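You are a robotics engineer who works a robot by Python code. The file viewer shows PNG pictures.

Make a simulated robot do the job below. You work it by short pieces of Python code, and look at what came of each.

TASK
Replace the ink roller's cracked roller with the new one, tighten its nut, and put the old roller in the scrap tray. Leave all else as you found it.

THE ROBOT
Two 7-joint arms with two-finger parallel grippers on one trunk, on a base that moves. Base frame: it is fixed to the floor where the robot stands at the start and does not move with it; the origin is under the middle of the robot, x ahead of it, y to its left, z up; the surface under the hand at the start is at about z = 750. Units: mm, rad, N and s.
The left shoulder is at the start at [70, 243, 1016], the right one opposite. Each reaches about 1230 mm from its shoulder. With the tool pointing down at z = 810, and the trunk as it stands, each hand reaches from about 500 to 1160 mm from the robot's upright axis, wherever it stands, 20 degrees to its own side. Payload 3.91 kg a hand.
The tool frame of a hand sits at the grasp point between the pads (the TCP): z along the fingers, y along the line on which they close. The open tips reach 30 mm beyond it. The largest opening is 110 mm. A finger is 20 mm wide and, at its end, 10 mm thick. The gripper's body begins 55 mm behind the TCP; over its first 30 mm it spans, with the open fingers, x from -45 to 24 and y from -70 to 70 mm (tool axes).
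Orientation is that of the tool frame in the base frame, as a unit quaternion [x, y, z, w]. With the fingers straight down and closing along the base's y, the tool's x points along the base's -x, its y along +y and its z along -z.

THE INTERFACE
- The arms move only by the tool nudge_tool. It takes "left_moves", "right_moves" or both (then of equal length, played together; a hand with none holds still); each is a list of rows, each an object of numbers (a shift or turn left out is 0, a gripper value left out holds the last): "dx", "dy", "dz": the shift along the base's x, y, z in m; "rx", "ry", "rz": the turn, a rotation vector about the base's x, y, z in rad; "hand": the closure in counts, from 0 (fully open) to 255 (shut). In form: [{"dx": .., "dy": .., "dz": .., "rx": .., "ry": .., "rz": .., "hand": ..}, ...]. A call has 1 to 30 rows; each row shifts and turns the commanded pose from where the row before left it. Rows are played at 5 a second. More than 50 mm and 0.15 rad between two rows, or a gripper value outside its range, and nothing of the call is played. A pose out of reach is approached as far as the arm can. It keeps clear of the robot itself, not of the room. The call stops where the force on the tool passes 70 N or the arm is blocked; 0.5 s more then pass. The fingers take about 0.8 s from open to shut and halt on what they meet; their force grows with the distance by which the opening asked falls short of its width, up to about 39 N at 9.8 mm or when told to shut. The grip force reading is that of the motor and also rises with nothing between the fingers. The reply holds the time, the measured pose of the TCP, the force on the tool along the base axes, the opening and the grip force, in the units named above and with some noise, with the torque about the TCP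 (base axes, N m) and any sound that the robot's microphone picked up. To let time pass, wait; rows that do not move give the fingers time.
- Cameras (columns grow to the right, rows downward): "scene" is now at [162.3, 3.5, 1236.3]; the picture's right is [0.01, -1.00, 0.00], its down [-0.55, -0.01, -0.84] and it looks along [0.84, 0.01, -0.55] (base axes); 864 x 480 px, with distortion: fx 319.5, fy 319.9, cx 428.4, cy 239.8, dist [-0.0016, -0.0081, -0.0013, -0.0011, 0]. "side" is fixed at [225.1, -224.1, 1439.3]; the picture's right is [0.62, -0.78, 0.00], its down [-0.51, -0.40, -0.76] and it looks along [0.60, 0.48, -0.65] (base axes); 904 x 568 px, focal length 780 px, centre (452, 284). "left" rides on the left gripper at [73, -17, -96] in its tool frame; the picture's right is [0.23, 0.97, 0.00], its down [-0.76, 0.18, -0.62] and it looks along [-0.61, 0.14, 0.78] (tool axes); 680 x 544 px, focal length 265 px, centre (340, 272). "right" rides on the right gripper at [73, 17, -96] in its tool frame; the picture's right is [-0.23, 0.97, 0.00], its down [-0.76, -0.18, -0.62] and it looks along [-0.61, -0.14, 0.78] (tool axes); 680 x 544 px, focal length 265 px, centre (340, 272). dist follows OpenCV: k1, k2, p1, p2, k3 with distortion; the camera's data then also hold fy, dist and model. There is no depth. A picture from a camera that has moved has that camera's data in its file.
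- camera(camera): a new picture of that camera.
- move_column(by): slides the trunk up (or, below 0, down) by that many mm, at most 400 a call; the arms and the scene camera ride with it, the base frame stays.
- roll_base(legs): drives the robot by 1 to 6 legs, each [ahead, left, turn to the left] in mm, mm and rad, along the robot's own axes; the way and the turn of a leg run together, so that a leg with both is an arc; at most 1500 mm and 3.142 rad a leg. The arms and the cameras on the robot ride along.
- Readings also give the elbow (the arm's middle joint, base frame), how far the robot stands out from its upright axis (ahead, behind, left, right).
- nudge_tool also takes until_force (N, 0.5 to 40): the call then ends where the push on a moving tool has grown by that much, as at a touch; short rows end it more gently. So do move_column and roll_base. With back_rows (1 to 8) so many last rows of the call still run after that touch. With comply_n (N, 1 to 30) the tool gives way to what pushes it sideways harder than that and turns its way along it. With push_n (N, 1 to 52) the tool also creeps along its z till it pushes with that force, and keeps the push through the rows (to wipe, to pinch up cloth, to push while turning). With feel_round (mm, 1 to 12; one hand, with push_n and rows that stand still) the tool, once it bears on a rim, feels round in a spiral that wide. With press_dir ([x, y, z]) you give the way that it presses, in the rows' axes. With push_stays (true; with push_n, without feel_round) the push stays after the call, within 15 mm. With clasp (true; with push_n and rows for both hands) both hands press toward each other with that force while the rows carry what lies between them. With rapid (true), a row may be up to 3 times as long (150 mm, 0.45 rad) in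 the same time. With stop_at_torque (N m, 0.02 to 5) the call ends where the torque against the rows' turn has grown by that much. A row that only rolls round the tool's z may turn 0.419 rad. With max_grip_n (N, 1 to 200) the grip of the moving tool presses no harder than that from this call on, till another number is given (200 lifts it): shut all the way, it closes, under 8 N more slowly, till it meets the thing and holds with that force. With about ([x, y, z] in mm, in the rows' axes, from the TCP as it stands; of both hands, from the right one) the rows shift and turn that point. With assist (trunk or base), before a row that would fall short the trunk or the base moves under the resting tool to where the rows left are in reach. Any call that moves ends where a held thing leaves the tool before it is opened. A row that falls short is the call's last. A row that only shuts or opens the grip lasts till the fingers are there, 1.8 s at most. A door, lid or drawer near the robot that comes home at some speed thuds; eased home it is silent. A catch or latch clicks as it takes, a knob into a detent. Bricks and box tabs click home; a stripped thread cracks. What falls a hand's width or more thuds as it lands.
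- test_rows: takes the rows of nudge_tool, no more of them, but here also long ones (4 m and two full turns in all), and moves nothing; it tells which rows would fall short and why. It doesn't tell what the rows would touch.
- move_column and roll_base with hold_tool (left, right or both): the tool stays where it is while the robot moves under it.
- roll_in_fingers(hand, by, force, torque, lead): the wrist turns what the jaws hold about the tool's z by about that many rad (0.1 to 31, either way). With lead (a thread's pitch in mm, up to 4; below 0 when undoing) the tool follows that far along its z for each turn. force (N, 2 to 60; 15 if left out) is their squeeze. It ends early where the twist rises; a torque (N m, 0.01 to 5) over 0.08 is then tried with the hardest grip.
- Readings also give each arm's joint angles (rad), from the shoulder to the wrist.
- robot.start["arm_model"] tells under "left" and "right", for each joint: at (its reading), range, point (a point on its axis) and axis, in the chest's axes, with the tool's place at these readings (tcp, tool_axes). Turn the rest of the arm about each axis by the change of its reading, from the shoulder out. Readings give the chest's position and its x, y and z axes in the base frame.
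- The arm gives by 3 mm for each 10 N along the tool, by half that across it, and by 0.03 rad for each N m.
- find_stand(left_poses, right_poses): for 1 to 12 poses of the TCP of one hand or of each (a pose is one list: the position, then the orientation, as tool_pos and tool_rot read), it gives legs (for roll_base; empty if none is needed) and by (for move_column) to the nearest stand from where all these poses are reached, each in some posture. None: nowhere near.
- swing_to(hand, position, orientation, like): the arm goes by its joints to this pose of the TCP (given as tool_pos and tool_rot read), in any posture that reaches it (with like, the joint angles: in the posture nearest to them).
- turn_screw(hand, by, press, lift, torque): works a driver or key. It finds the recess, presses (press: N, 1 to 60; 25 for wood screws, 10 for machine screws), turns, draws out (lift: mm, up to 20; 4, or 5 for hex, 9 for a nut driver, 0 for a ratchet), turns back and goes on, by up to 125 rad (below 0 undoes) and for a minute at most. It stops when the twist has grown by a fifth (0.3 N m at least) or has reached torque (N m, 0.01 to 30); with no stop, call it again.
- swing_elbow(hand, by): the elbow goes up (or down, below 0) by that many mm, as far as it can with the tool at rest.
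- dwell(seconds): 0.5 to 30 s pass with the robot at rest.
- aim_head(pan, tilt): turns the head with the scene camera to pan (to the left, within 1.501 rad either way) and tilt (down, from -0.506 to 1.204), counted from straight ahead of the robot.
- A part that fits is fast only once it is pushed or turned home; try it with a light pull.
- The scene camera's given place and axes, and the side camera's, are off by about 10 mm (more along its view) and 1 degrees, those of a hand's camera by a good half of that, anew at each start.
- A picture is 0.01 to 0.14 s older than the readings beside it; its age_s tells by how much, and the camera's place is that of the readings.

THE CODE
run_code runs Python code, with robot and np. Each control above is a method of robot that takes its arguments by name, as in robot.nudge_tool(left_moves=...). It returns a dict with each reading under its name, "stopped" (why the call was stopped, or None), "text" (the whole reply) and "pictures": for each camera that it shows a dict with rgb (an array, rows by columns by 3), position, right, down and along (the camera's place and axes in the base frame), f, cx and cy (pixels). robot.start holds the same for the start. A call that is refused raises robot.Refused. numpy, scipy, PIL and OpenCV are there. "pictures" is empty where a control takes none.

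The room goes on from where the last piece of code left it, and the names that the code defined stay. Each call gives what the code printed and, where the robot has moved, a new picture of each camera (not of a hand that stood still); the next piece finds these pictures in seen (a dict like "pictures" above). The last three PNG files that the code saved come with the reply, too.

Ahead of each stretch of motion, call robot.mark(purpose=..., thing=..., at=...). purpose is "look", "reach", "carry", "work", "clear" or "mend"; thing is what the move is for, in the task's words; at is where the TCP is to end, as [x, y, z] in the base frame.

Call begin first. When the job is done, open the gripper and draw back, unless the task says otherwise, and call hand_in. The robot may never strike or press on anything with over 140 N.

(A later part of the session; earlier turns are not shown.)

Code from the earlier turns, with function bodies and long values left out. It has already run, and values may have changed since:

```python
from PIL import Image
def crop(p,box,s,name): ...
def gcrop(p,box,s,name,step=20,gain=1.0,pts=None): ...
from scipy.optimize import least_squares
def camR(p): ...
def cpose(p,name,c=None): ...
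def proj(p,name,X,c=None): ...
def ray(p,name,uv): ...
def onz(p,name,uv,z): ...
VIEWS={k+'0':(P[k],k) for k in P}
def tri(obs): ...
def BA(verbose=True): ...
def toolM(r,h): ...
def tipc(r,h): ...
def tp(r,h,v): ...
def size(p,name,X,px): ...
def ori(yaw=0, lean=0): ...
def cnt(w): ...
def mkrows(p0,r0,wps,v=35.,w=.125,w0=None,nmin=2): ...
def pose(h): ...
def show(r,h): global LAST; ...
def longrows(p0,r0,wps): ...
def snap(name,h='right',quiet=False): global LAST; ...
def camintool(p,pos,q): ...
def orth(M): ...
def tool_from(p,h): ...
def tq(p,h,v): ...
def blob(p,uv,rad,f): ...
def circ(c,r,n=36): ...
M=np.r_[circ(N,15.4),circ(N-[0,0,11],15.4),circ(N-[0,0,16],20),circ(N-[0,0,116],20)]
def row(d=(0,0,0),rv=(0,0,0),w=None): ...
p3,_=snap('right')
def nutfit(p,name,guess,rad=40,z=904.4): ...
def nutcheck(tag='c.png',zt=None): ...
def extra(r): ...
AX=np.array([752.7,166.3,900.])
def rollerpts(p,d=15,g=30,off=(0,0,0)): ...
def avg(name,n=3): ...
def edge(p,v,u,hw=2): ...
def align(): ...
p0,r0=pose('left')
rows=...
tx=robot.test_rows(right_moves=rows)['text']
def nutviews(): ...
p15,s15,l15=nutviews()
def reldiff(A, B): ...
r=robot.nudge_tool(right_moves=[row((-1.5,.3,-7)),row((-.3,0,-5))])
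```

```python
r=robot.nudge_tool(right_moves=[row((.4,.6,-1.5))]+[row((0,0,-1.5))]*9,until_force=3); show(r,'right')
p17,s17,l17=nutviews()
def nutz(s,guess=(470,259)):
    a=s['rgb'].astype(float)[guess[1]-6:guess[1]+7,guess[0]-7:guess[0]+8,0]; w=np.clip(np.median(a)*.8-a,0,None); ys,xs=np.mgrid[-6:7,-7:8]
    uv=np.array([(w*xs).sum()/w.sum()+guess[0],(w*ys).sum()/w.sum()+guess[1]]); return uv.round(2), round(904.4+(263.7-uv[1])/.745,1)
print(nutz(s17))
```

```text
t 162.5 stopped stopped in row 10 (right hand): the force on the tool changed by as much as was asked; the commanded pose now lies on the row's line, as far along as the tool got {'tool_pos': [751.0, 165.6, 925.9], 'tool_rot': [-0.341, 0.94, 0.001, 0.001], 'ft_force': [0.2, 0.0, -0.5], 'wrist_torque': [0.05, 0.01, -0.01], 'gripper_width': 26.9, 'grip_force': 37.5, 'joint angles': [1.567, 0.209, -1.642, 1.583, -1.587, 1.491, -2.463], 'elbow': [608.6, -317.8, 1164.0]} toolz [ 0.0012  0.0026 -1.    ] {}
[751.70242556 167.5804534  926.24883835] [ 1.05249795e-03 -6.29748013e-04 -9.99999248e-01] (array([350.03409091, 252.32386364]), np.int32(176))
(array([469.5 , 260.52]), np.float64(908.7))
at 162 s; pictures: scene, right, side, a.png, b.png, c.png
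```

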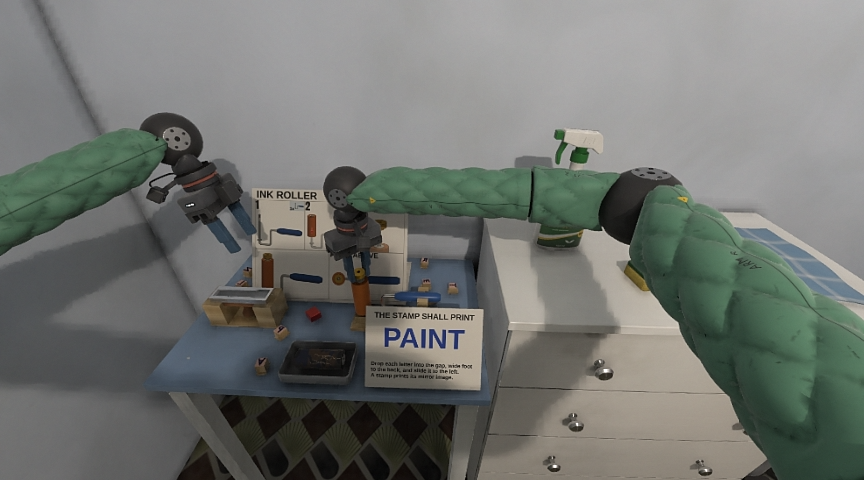

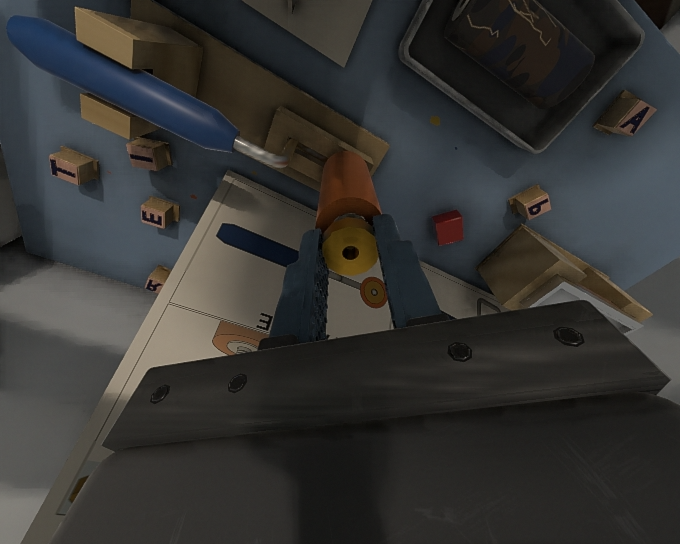

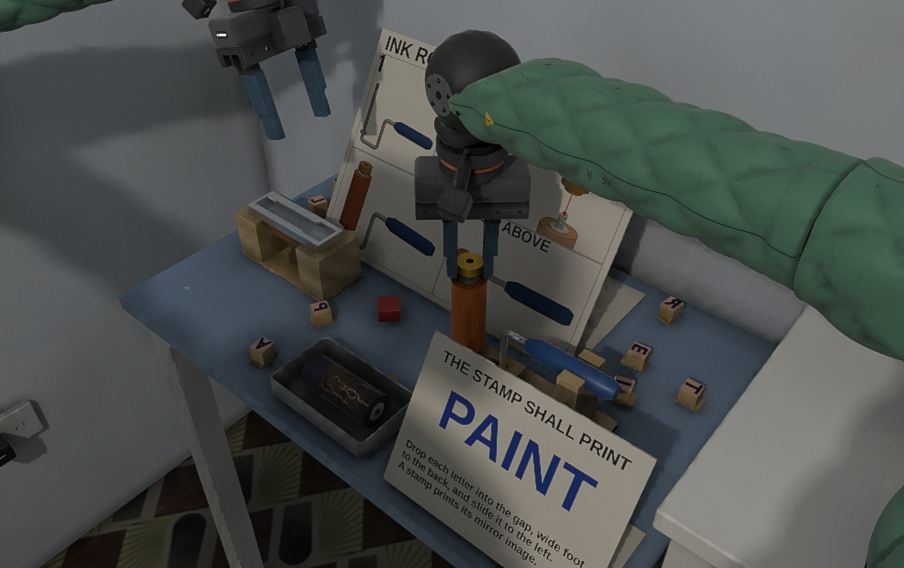

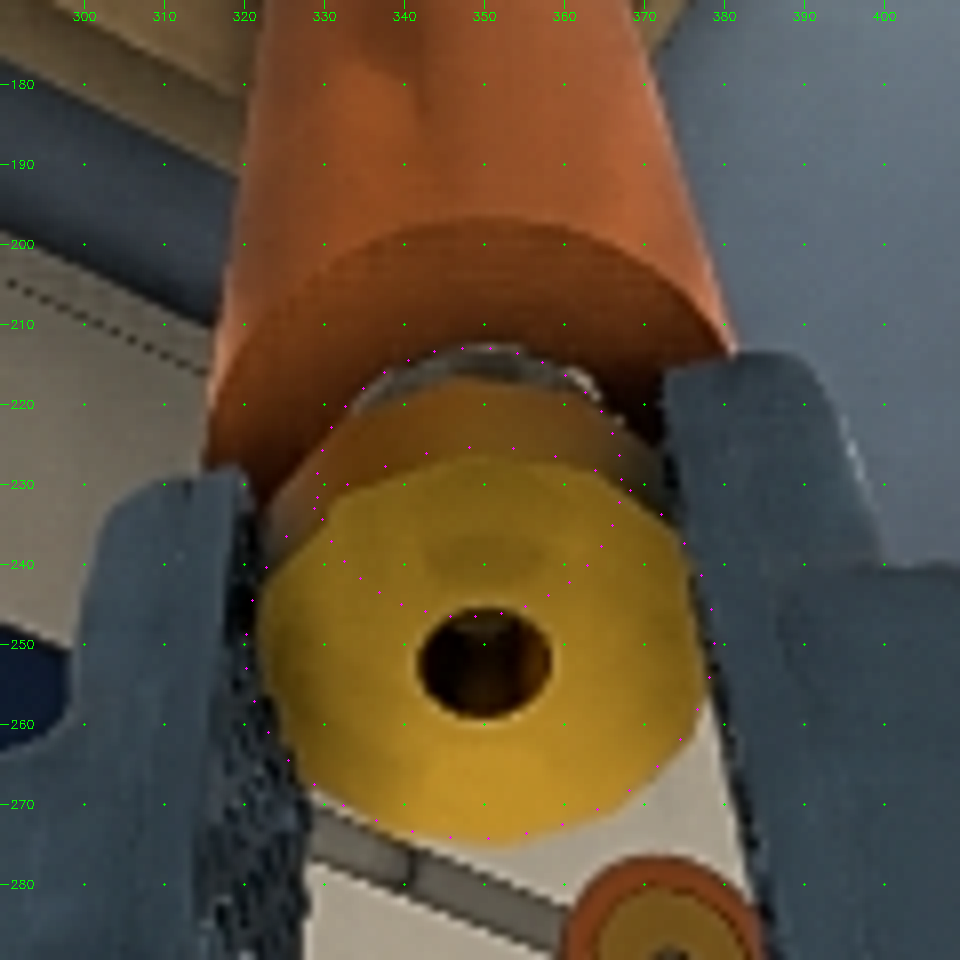

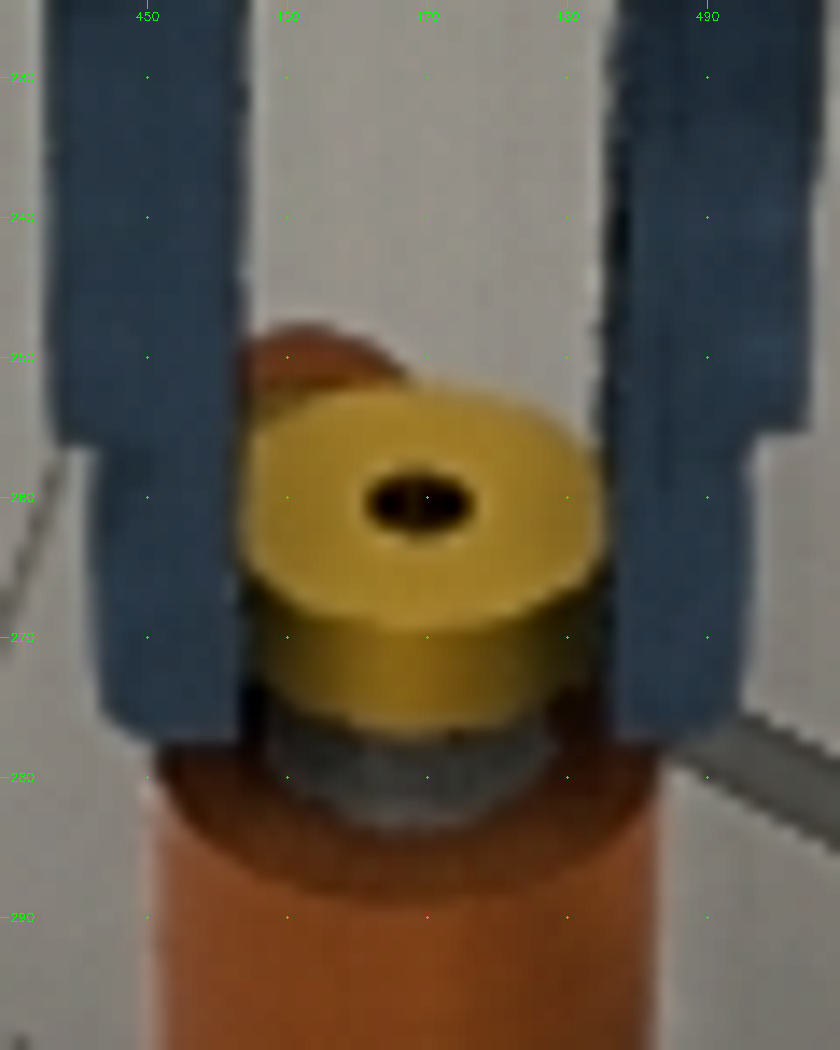

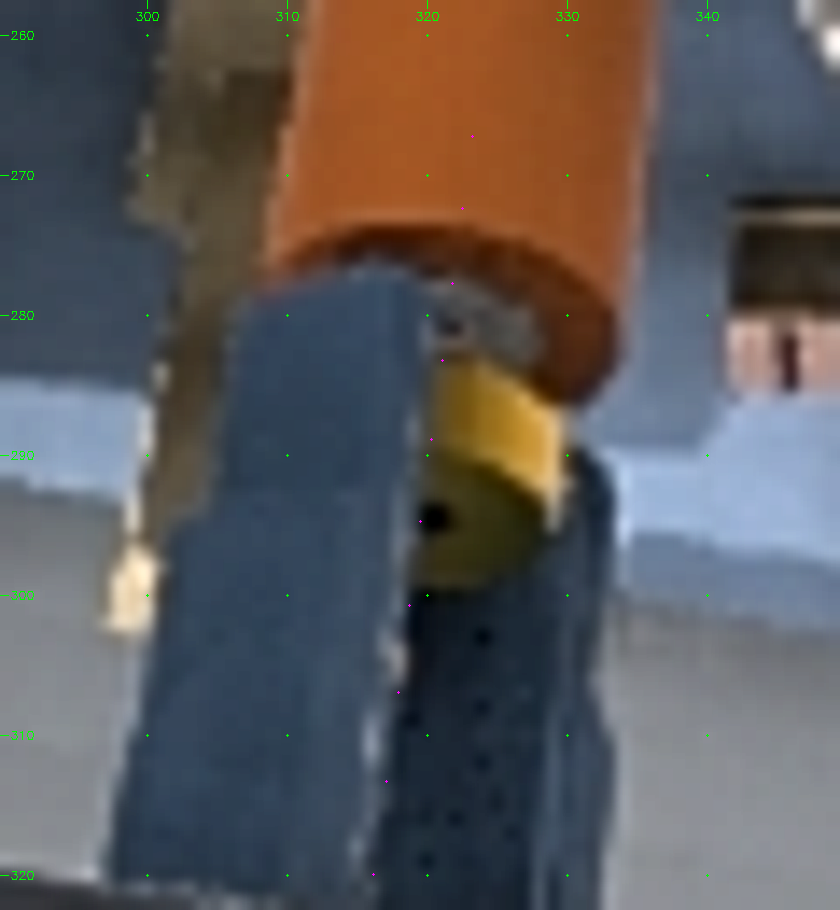

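```python
robot.mark(purpose='work',thing="ink roller's nut (screw on and tighten)",at=[752,166,921])
r=robot.nudge_tool(right_moves=[row(rv=(0,0,-a)) for a in(.12,.25,.3,.3,.3,.3)],push_n=3); show(r,'right')
pa=nutcheck('b.png')
r=robot.roll_in_fingers(hand='right',by=12.56,force=15,lead=1.0); show(r,'right'); extra(r)
pb=nutcheck()
s,_=snap('side'); gcrop(s,(420,220,640,420),5,'a.png',step=20,gain=2,pts=proj(s,'side',M))
```

```text
t 164.2 stopped None {'tool_pos': [750.9, 166.1, 925.6], 'tool_rot': [0.421, 0.907, 0.002, 0.003], 'ft_force': [0.9, 1.0, 2.7], 'wrist_torque': [0.23, -0.21, -0.01], 'gripper_width': 26.9, 'grip_force': 37.1, 'joint angles': [1.555, 0.209, -1.63, 1.585, -1.604, 1.503, -0.894], 'elbow': [606.1, -318.7, 1156.4]} toolz [ 0.0071  0.0011 -1.    ] {}
right [ 715.4  234.1 1021.3] None None
tool [750.31 167.56 925.8 ] [ 5.7e-03 -1.0e-04 -1.0e+00] yaw -0.869 hole [350.08 252.39] 172
t 192.1 stopped None {'tool_pos': [751.1, 168.9, 925.5], 'tool_rot': [0.906, -0.422, 0.002, 0.0], 'ft_force': [-0.4, 0.0, -0.8], 'mean force': [0.31, -0.2, -0.59], 'wrist_torque': [-0.01, 0.02, 0.0], 'gripper_width': 42.2, 'grip_force': 0.0, 'joint angles': [1.447, 0.209, -1.496, 1.585, -1.703, 1.614, 2.241], 'elbow': [603.6, -319.2, 1101.2]} toolz [ 0.0036 -0.0017 -1.    ] {}
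{'stopped': None, 't': 192.1, 'fingers rolled': 12.566, 'strokes': 5}
right [ 783.6  100.9 1020.9] None None
tool [749.59 167.33 925.  ] [ 0.0027 -0.0016 -1.    ] yaw 2.271 hole [349.72 251.99] 174
side [ 225.1 -224.1 1439.3] None None
at 192 s; pictures: scene, right, side, b.png, c.png, a.png
```

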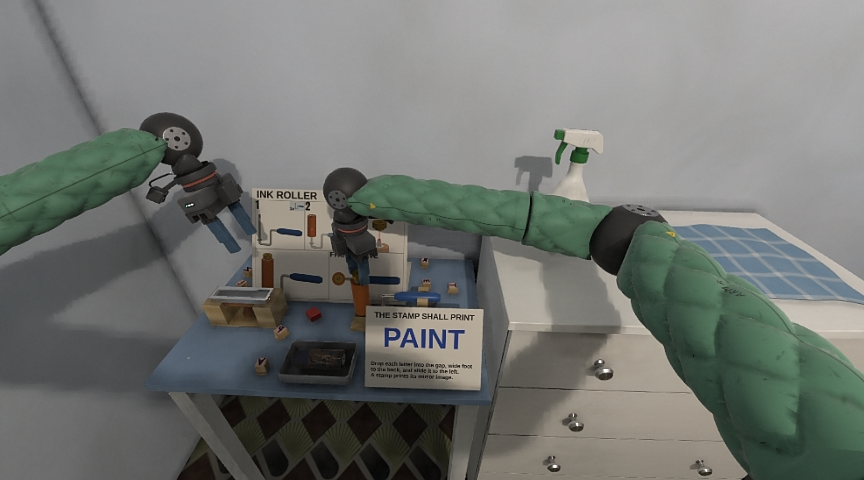

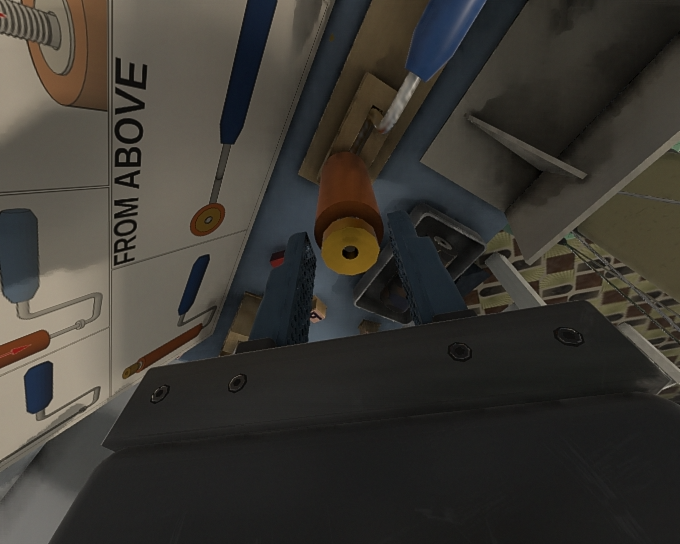

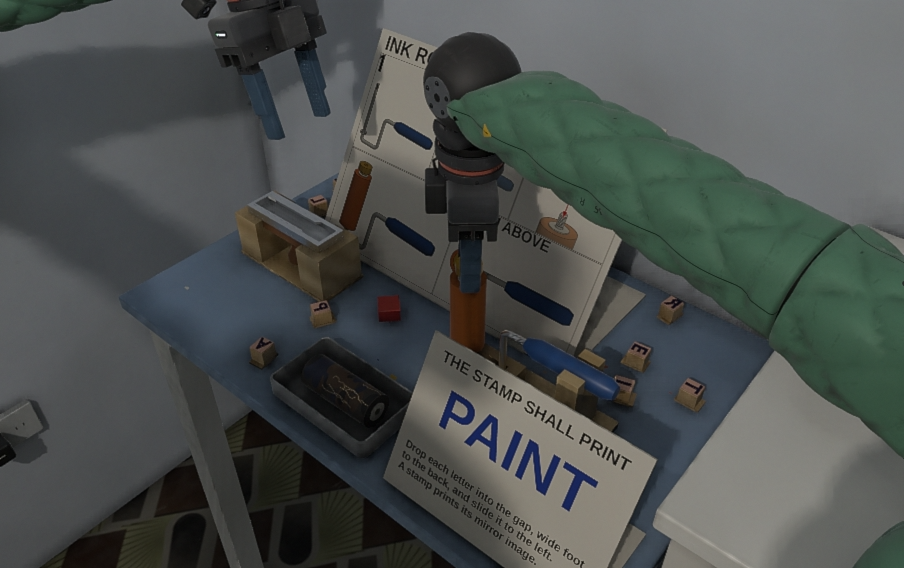

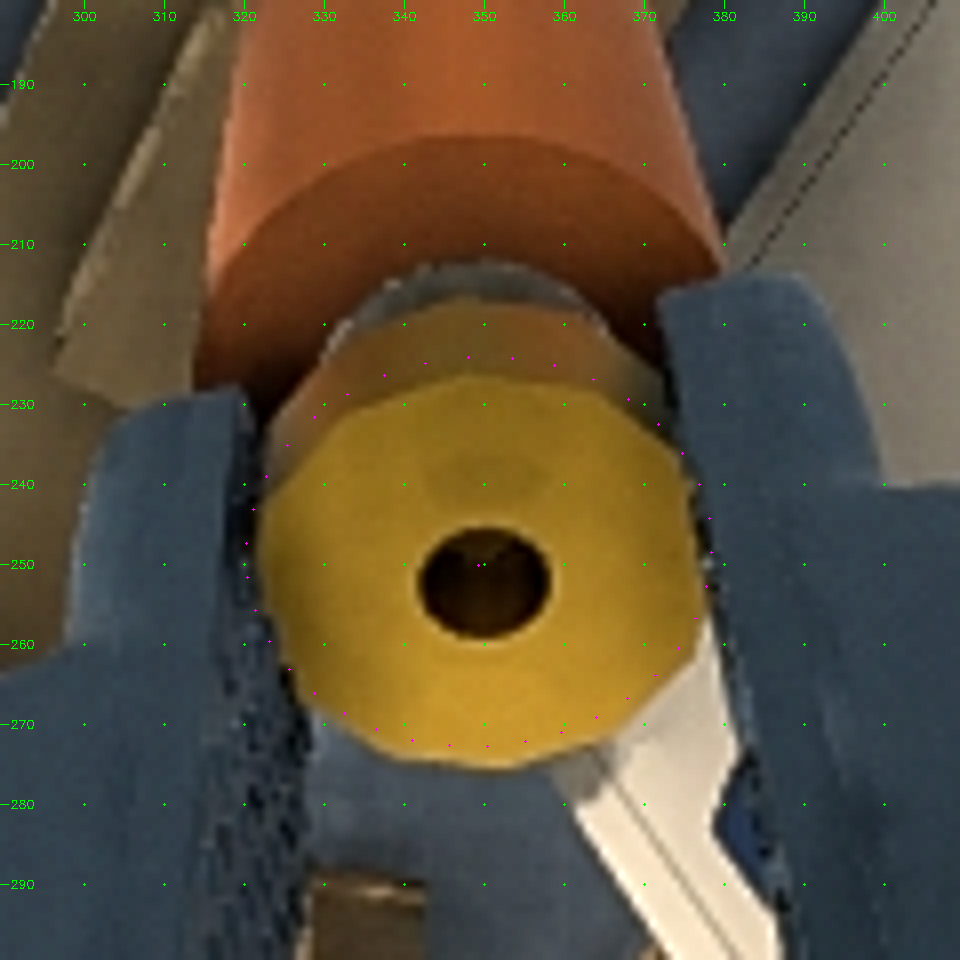

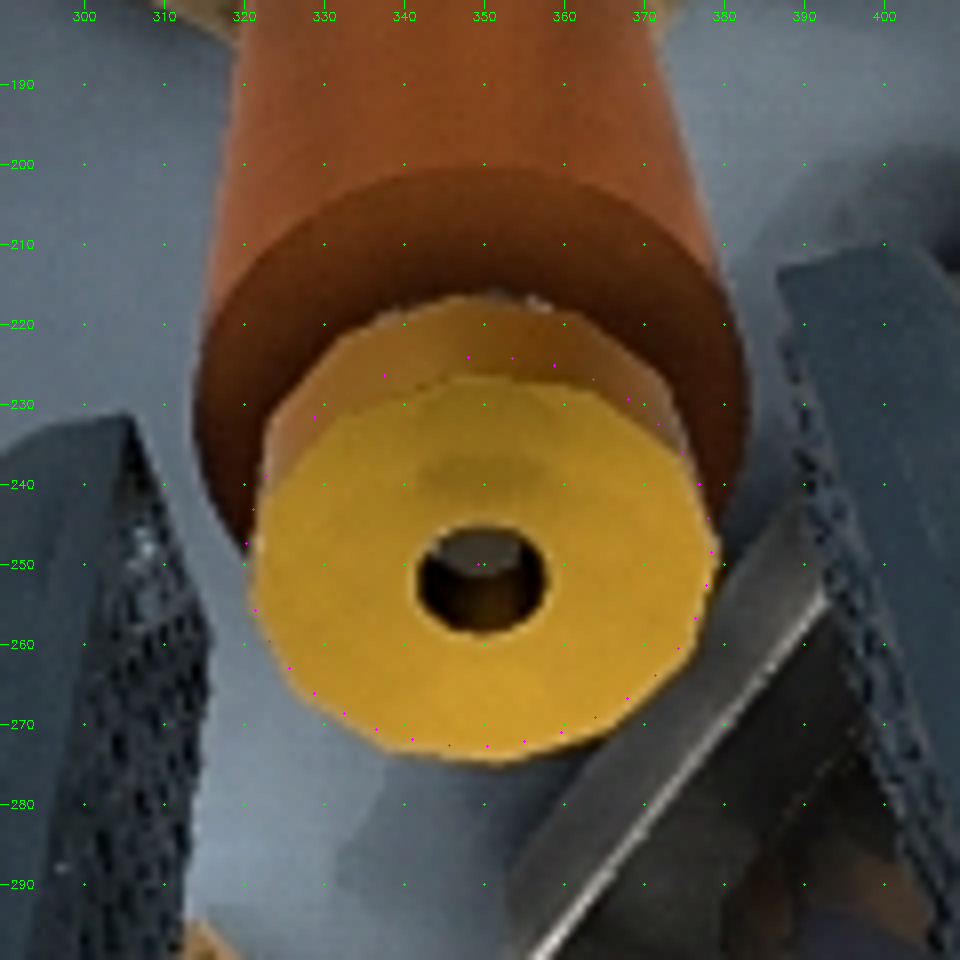

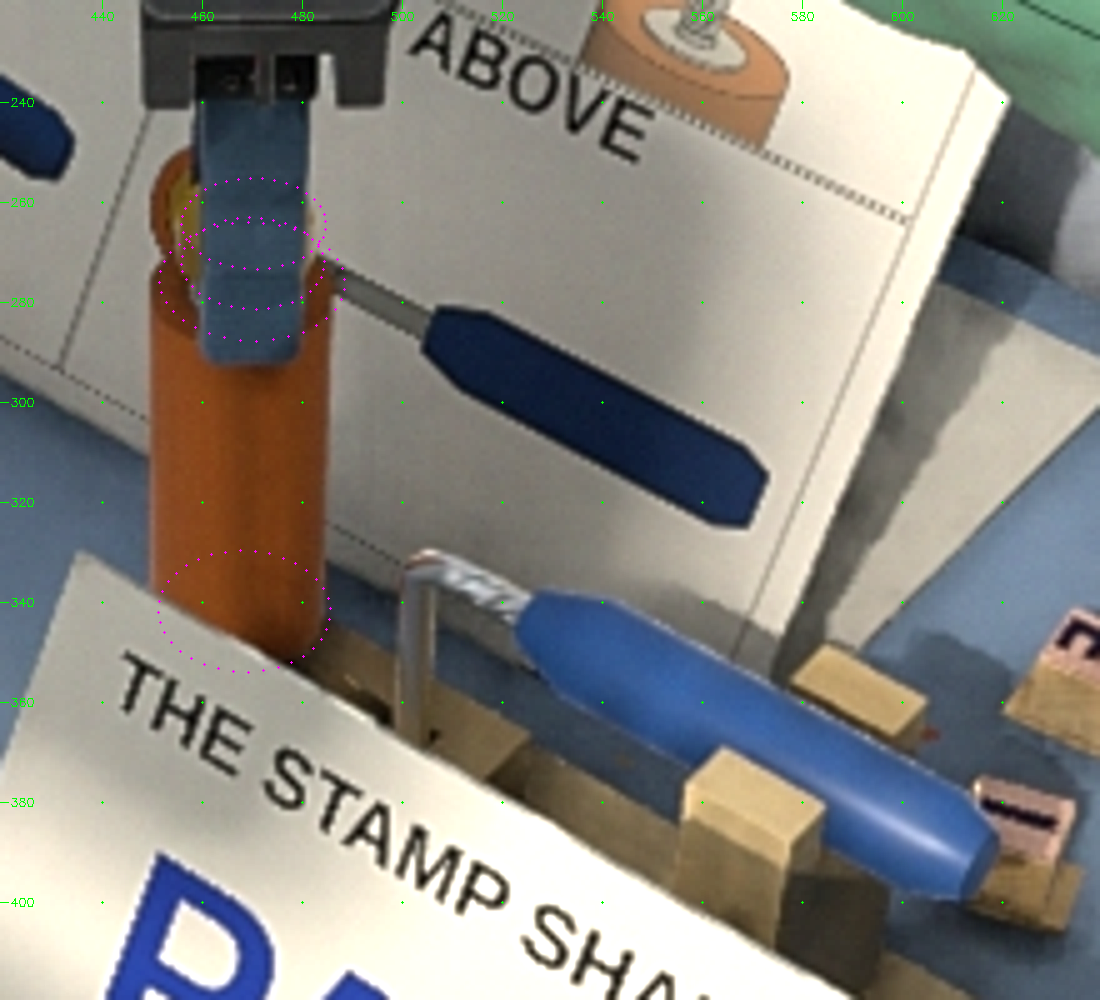

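```python
r=robot.roll_in_fingers(hand='right',by=15.7,force=15,lead=1.0); show(r,'right'); extra(r)
pb=nutcheck()
s,_=snap('side'); gcrop(s,(420,220,640,420),5,'a.png',step=20,gain=2,pts=proj(s,'side',M))
```

```text
t 240.5 stopped it turns too hard, or the strokes slip, at about 0.66 N m {'tool_pos': [751.1, 166.2, 923.1], 'tool_rot': [0.062, 0.998, -0.001, -0.009], 'ft_force': [0.7, -0.4, 0.0], 'mean force': [-0.32, 0.49, -0.45], 'wrist_torque': [-0.02, 0.02, 0.02], 'gripper_width': 43.2, 'grip_force': 0.1, 'joint angles': [1.506, 0.209, -1.574, 1.574, -1.627, 1.553, -1.653], 'elbow': [607.4, -317.2, 1132.0]} toolz [-1.810e-02 -9.000e-04 -9.998e-01] {}
{'stopped': 'it turns too hard, or the strokes slip, at about 0.66 N m', 't': 240.5, 'fingers rolled': 11.833, 'strokes': 8}
right [ 681.6  191.2 1019.6] None None
tool [750.33 165.51 922.74] [-0.0175 -0.0021 -0.9998] yaw -0.122 hole [351.37 254.7 ] 163
side [ 225.1 -224.1 1439.3] None None
at 241 s; pictures: scene, right, side, c.png, a.png
```

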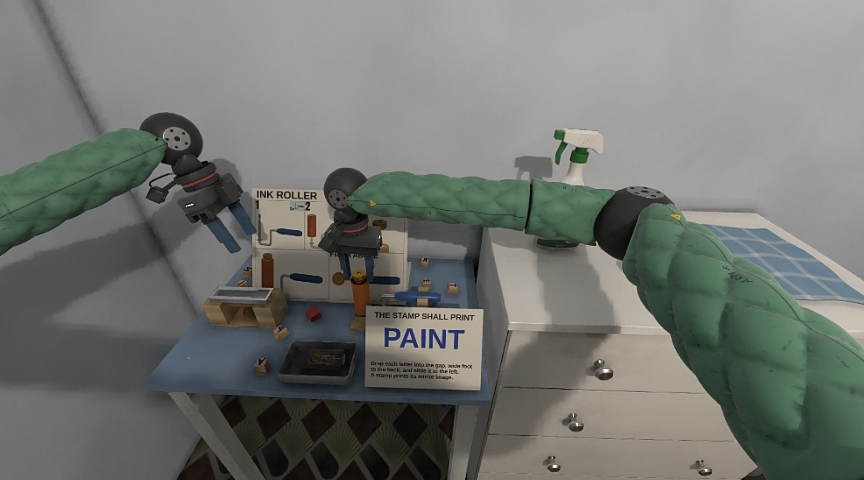

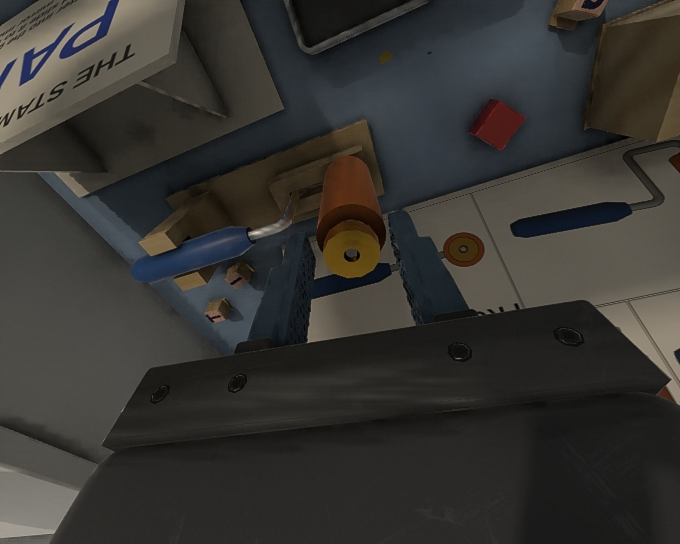

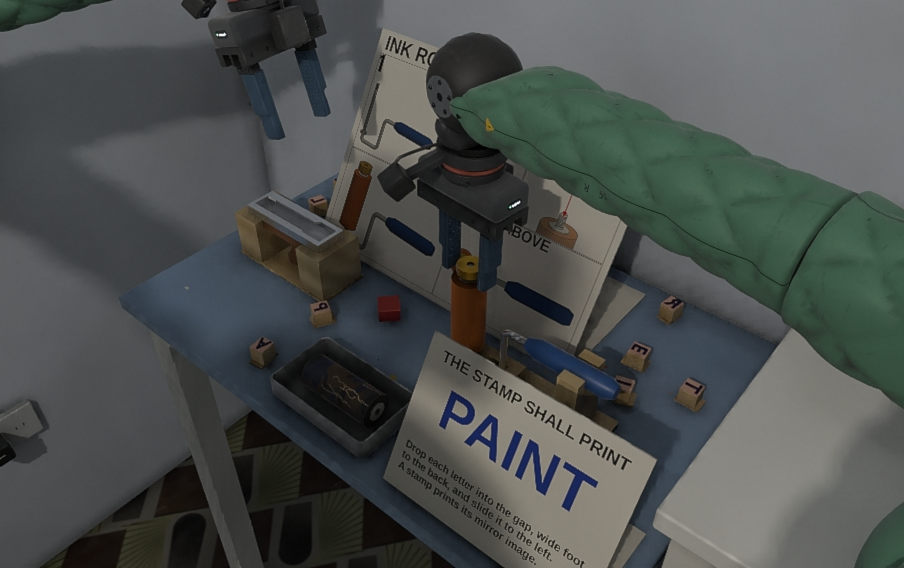

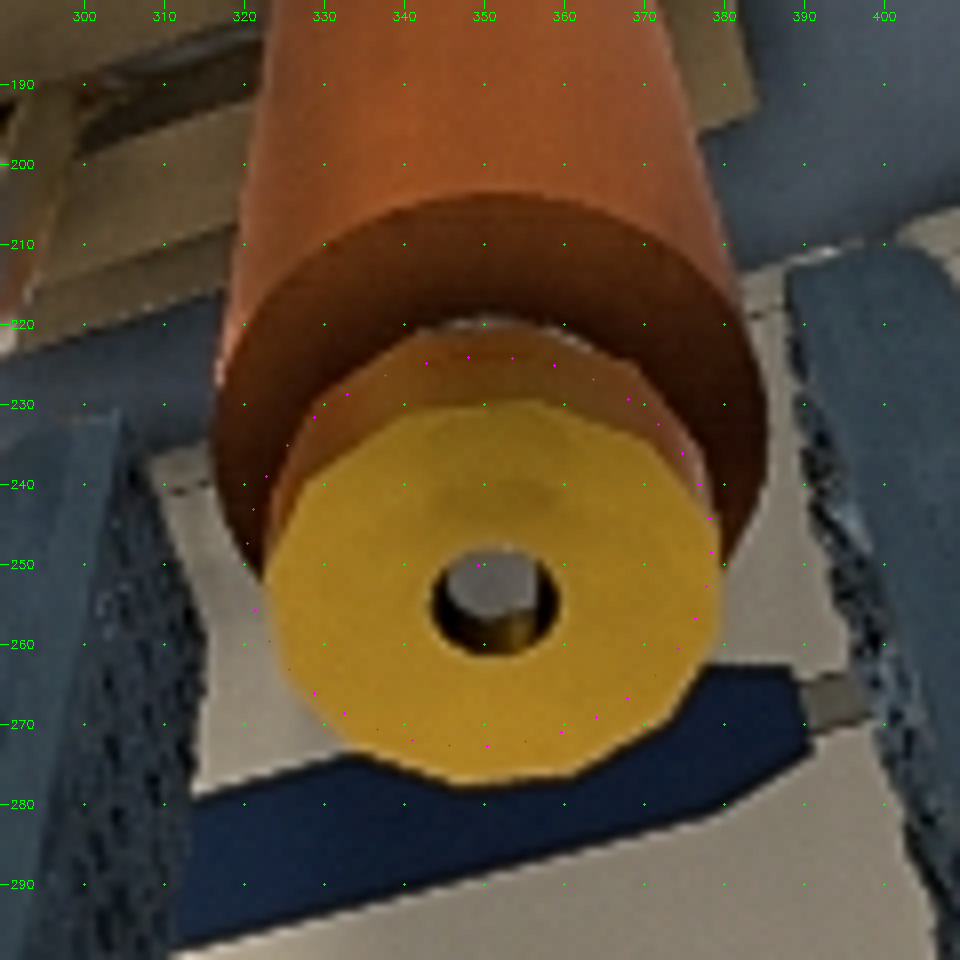

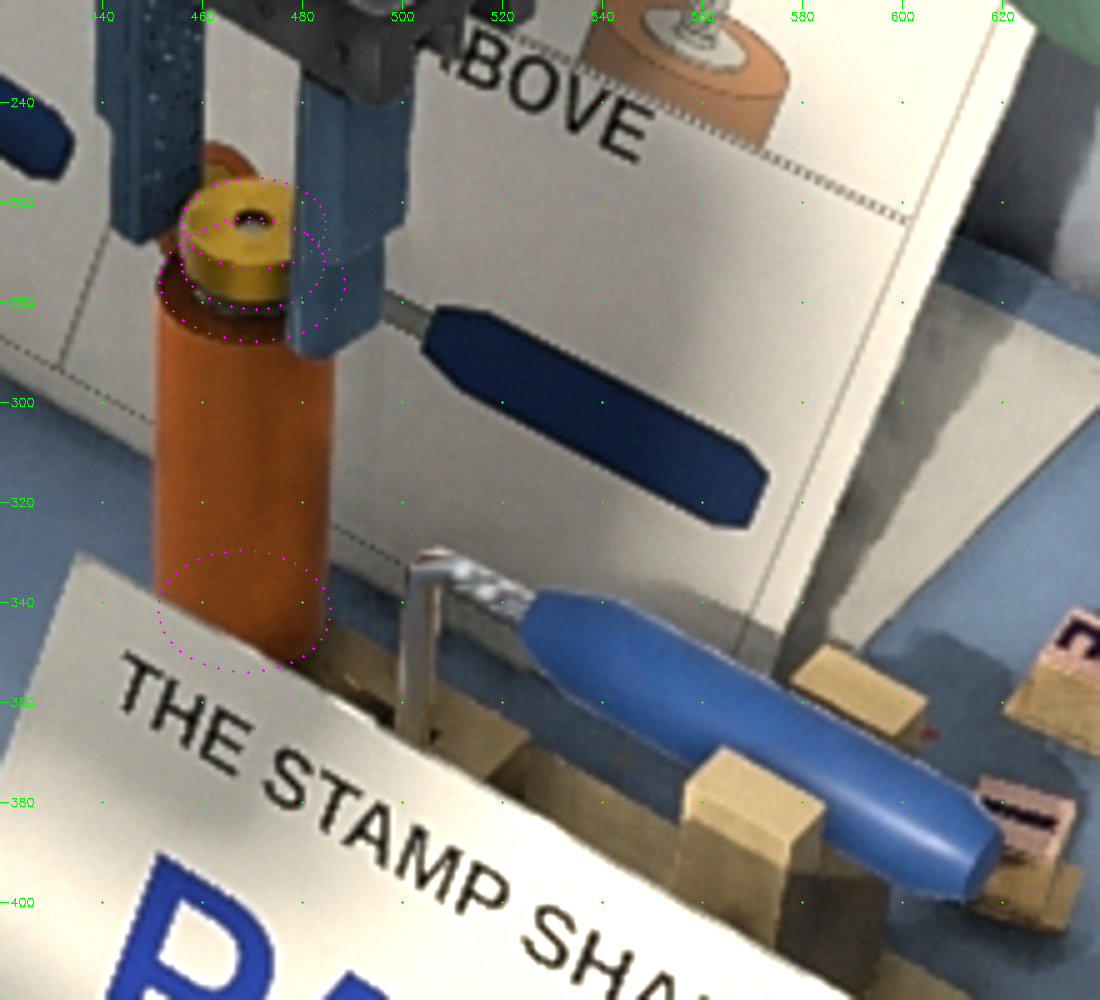

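```python
print(r['text'])
pc=avg('right')
A=np.array(Image.fromarray(p3['rgb']).crop((334,235,364,265)).resize((600,600),Image.BICUBIC))
B=np.array(Image.fromarray(pc['rgb']).crop((337,240,367,270)).resize((600,600),Image.BICUBIC))
Image.fromarray(np.clip(np.hstack([A,B])*1.7,0,255).astype(np.uint8)).save('a.png')
vs=[(342,230),(356.5,229),(370,234.5),(378.5,246),(379.5,258.5),(373,270),(361,276.7),(346.5,278),(333,273.3),(324.3,264),(322.5,251.3),(329,238.7)]
t,R=tool_from(pc,'right'); V=np.array([onz(pc,'right',u,t[2]-17.5) for u in vs]); c=V.mean(0); print(c,np.linalg.norm(V-c,axis=1).round(1),(np.degrees(np.arctan2(V[:,1]-c[1],V[:,0]-c[0]))%30).round(0))
```

```text
t: 240.5
left_tool_pos: [732.8, 398.9, 1029.1]
left_tool_rot: [0.7, 0.699, -0.107, 0.101]
left_ft_force: [0.6, 0.0, -0.3]
left_mean force: [0.03, -0.07, -0.2]
left_wrist_torque: [0.01, -0.03, 0.01]
left_gripper_width: 57.4
left_grip_force: 0.1
left_joint angles: [1.293, 1.148, -1.115, 1.848, 1.742, -1.611, -0.876]
left_elbow: [315.4, 720.9, 1112.1]
right_tool_pos: [751.1, 166.2, 923.1]
right_tool_rot: [0.062, 0.998, -0.001, -0.009]
right_ft_force: [0.7, -0.4, 0.0]
right_mean force: [-0.32, 0.49, -0.45]
right_wrist_torque: [-0.02, 0.02, 0.02]
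right_gripper_width: 43.2
right_grip_force: 0.1
right_joint angles: [1.506, 0.209, -1.574, 1.574, -1.627, 1.553, -1.653]
right_elbow: [607.4, -317.2, 1132.0]
trunk travel left (down, up): [-612.0, 328.0]
robot x, y, heading: [-2.9, 1.8, -0.001]
stands out: [806.0, 270.0, 819.0, 385.0]
chest position: [11.8, 5.4, 1165.2]
chest axes: [[0.9999, -0.0001, -0.01], [0.0, 1.0, -0.0041], [0.01, 0.0041, 0.9999]]
head pan, tilt: [0.009, 0.574]
fingers rolled: 11.833
strokes: 8
stopped: it turns too hard, or the strokes slip, at about 0.66 N m
[753.37407476 165.3894184  905.23882247] [15.5 15.4 15.2 14.9 15.2 15.6 15.6 15.6 15.6 15.5 15.2 15.1] [28.  1.  3.  1.  1.  0.  1.  1.  1.  1.  1. 29.]
at 241 s; pictures: a.png
```

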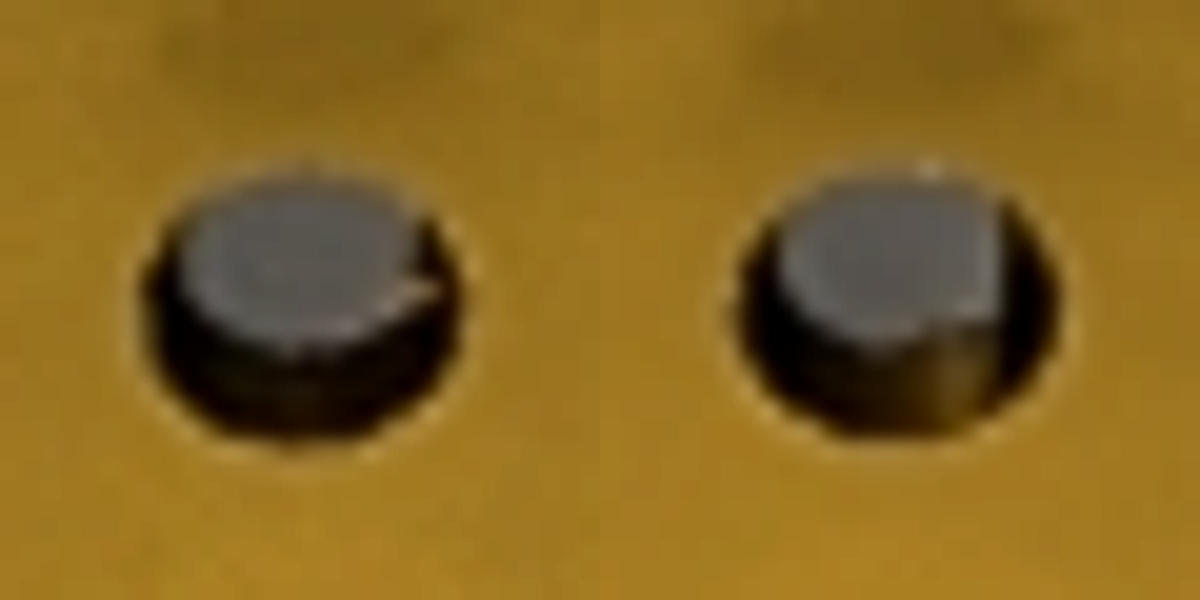

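```python
r=robot.nudge_tool(right_moves=[row((1.6,.4,0),(0,-.015,-.125),w=38),row(w=0)],max_grip_n=200); show(r,'right')
def yaw(): R=pose('right')[1].as_matrix(); return np.arctan2(-R[0,1],R[1,1]).round(3)
print(yaw())
r=robot.nudge_tool(right_moves=[row(rv=(0,0,-.012))]*28,stop_at_torque=.7); show(r,'right'); extra(r); print(yaw())
pb=nutcheck()
s,_=snap('side'); gcrop(s,(420,220,640,420),5,'a.png',step=20,gain=2,pts=proj(s,'side',M))
```

```text
t 241.6 stopped None {'tool_pos': [752.0, 166.3, 922.2], 'tool_rot': [0.122, 0.993, 0.0, 0.001], 'ft_force': [0.6, -0.3, 1.2], 'wrist_torque': [0.09, 0.0, 0.24], 'gripper_width': 27.8, 'grip_force': 39.2, 'joint angles': [1.508, 0.209, -1.576, 1.581, -1.644, 1.548, -1.525], 'elbow': [604.5, -318.2, 1132.9]} toolz [ 2.e-03 -2.e-04 -1.e+00] {}
-0.244
t 247.9 stopped None {'tool_pos': [751.6, 168.4, 921.1], 'tool_rot': [0.287, 0.958, 0.0, 0.0], 'ft_force': [1.3, 3.6, 2.5], 'wrist_torque': [0.02, -0.01, 0.25], 'gripper_width': 29.0, 'grip_force': 39.3, 'joint angles': [1.501, 0.209, -1.569, 1.578, -1.648, 1.555, -1.189], 'elbow': [608.2, -319.7, 1130.4]} toolz [ 0.  0. -1.] {}
{'stopped': None, 't': 247.9, "right joints allow a turn about the tool's z of": [4.189, -1.745]}
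-0.582
right [ 700.2  222.  1017.7] None None
tool [751.68 167.82 921.89] [-2.6e-03 -4.0e-04 -1.0e+00] yaw -0.583 hole [351.58 257.09] 162
side [ 225.1 -224.1 1439.3] None None
at 248 s; pictures: scene, right, side, c.png, a.png
```

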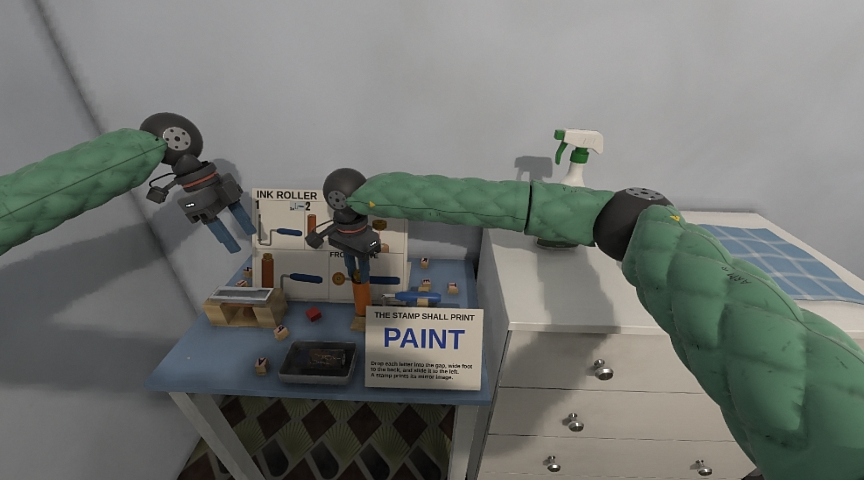

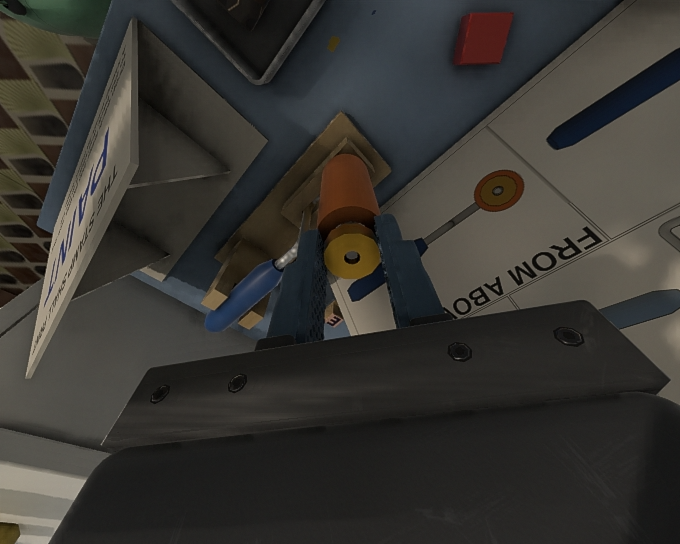

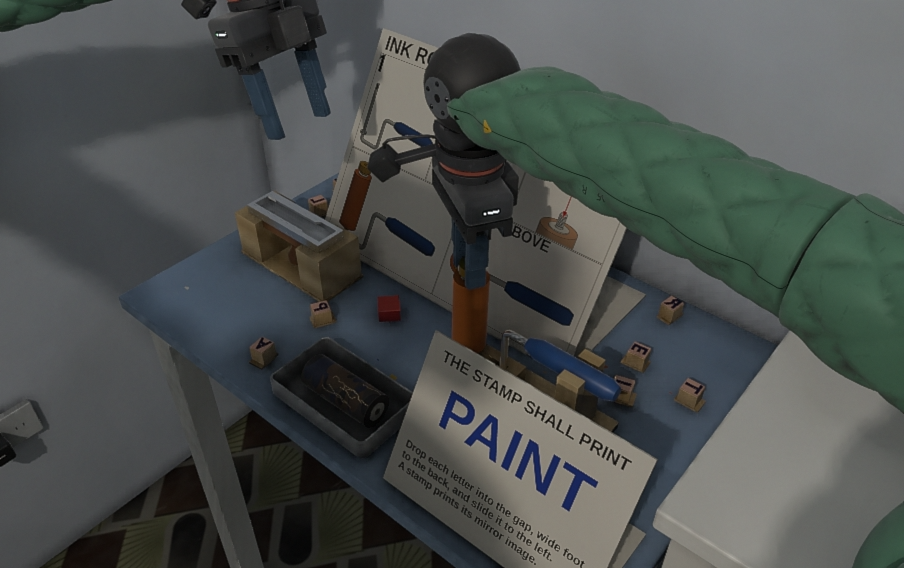

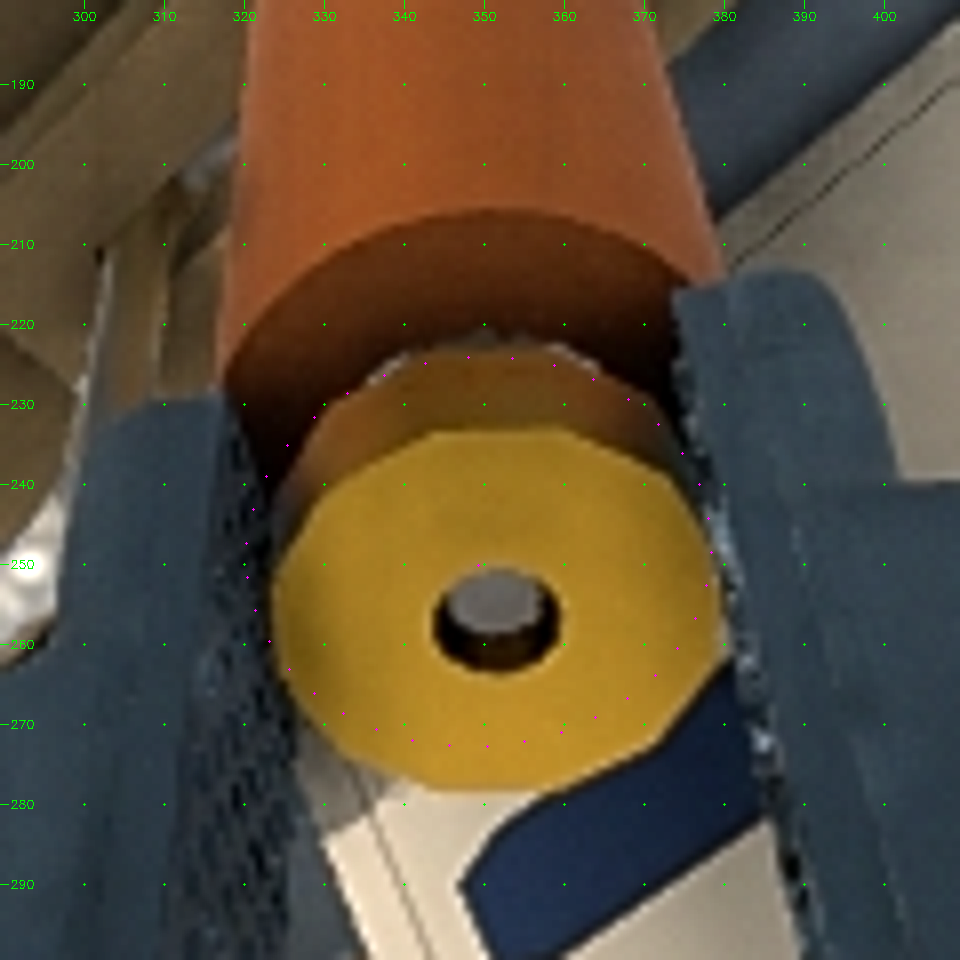

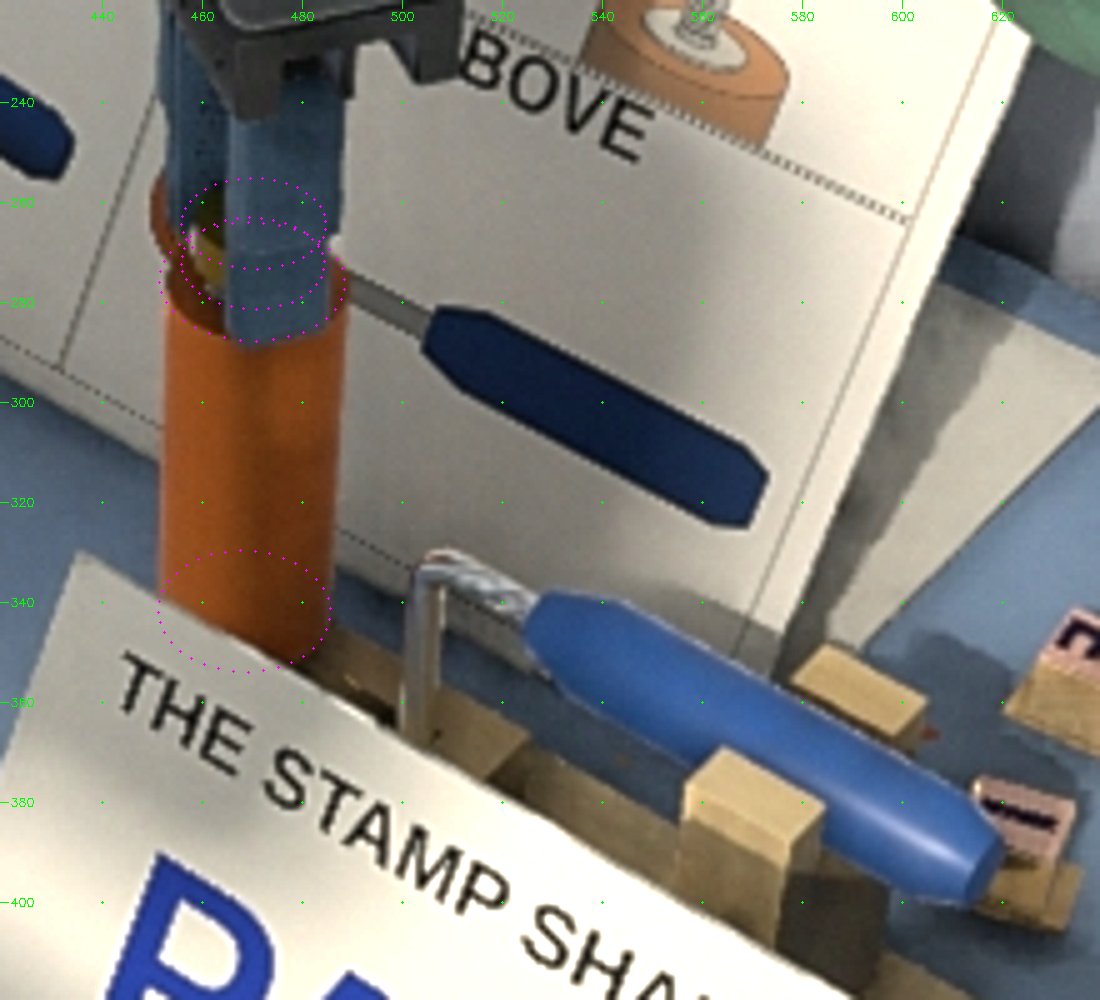

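```python
from scipy.ndimage import map_coordinates
def polyphase(p,uv,name=None):
    t,R=tool_from(p,'right'); z=t[2]-17; c=onz(p,'right',uv,z)
    g=np.linspace(-20,20,401); X,Y=np.meshgrid(g,g); q=proj(p,'right',np.c_[c[0]+X.ravel(),c[1]-Y.ravel(),np.full(X.size,z)])
    im=np.stack([map_coordinates(p['rgb'][...,k].astype(float),[q[:,1],q[:,0]],order=3) for k in range(3)],-1).reshape(401,401,3)
    an=np.radians(np.arange(360)); rr=np.linspace(13.3,16.8,36)
    pr=np.stack([map_coordinates(im[...,k],[200-10*np.outer(np.sin(an),rr),200+10*np.outer(np.cos(an),rr)],order=1) for k in range(3)],-1)
    w=np.linalg.norm(np.diff(pr,axis=1),axis=2)**3; rad=(w*(rr[1:]+rr[:-1])/2).sum(1)/w.sum(1)
    h=(rad*np.exp(12j*an)).mean(); print('vertex angle',(np.degrees(np.angle(h))/12%30).round(1),'amp',abs(h).round(3))
    return np.clip(im*1.7,0,255).astype(np.uint8)
Image.fromarray(np.hstack([polyphase(p3,(348.6,250)),polyphase(pc,(351.4,254.7)),polyphase(avg('right'),(351.6,257.1))])).save('a.png')
```

```text
vertex angle 28.7 amp 0.062
vertex angle 0.5 amp 0.077
vertex angle 0.9 amp 0.062
at 248 s; pictures: a.png
```

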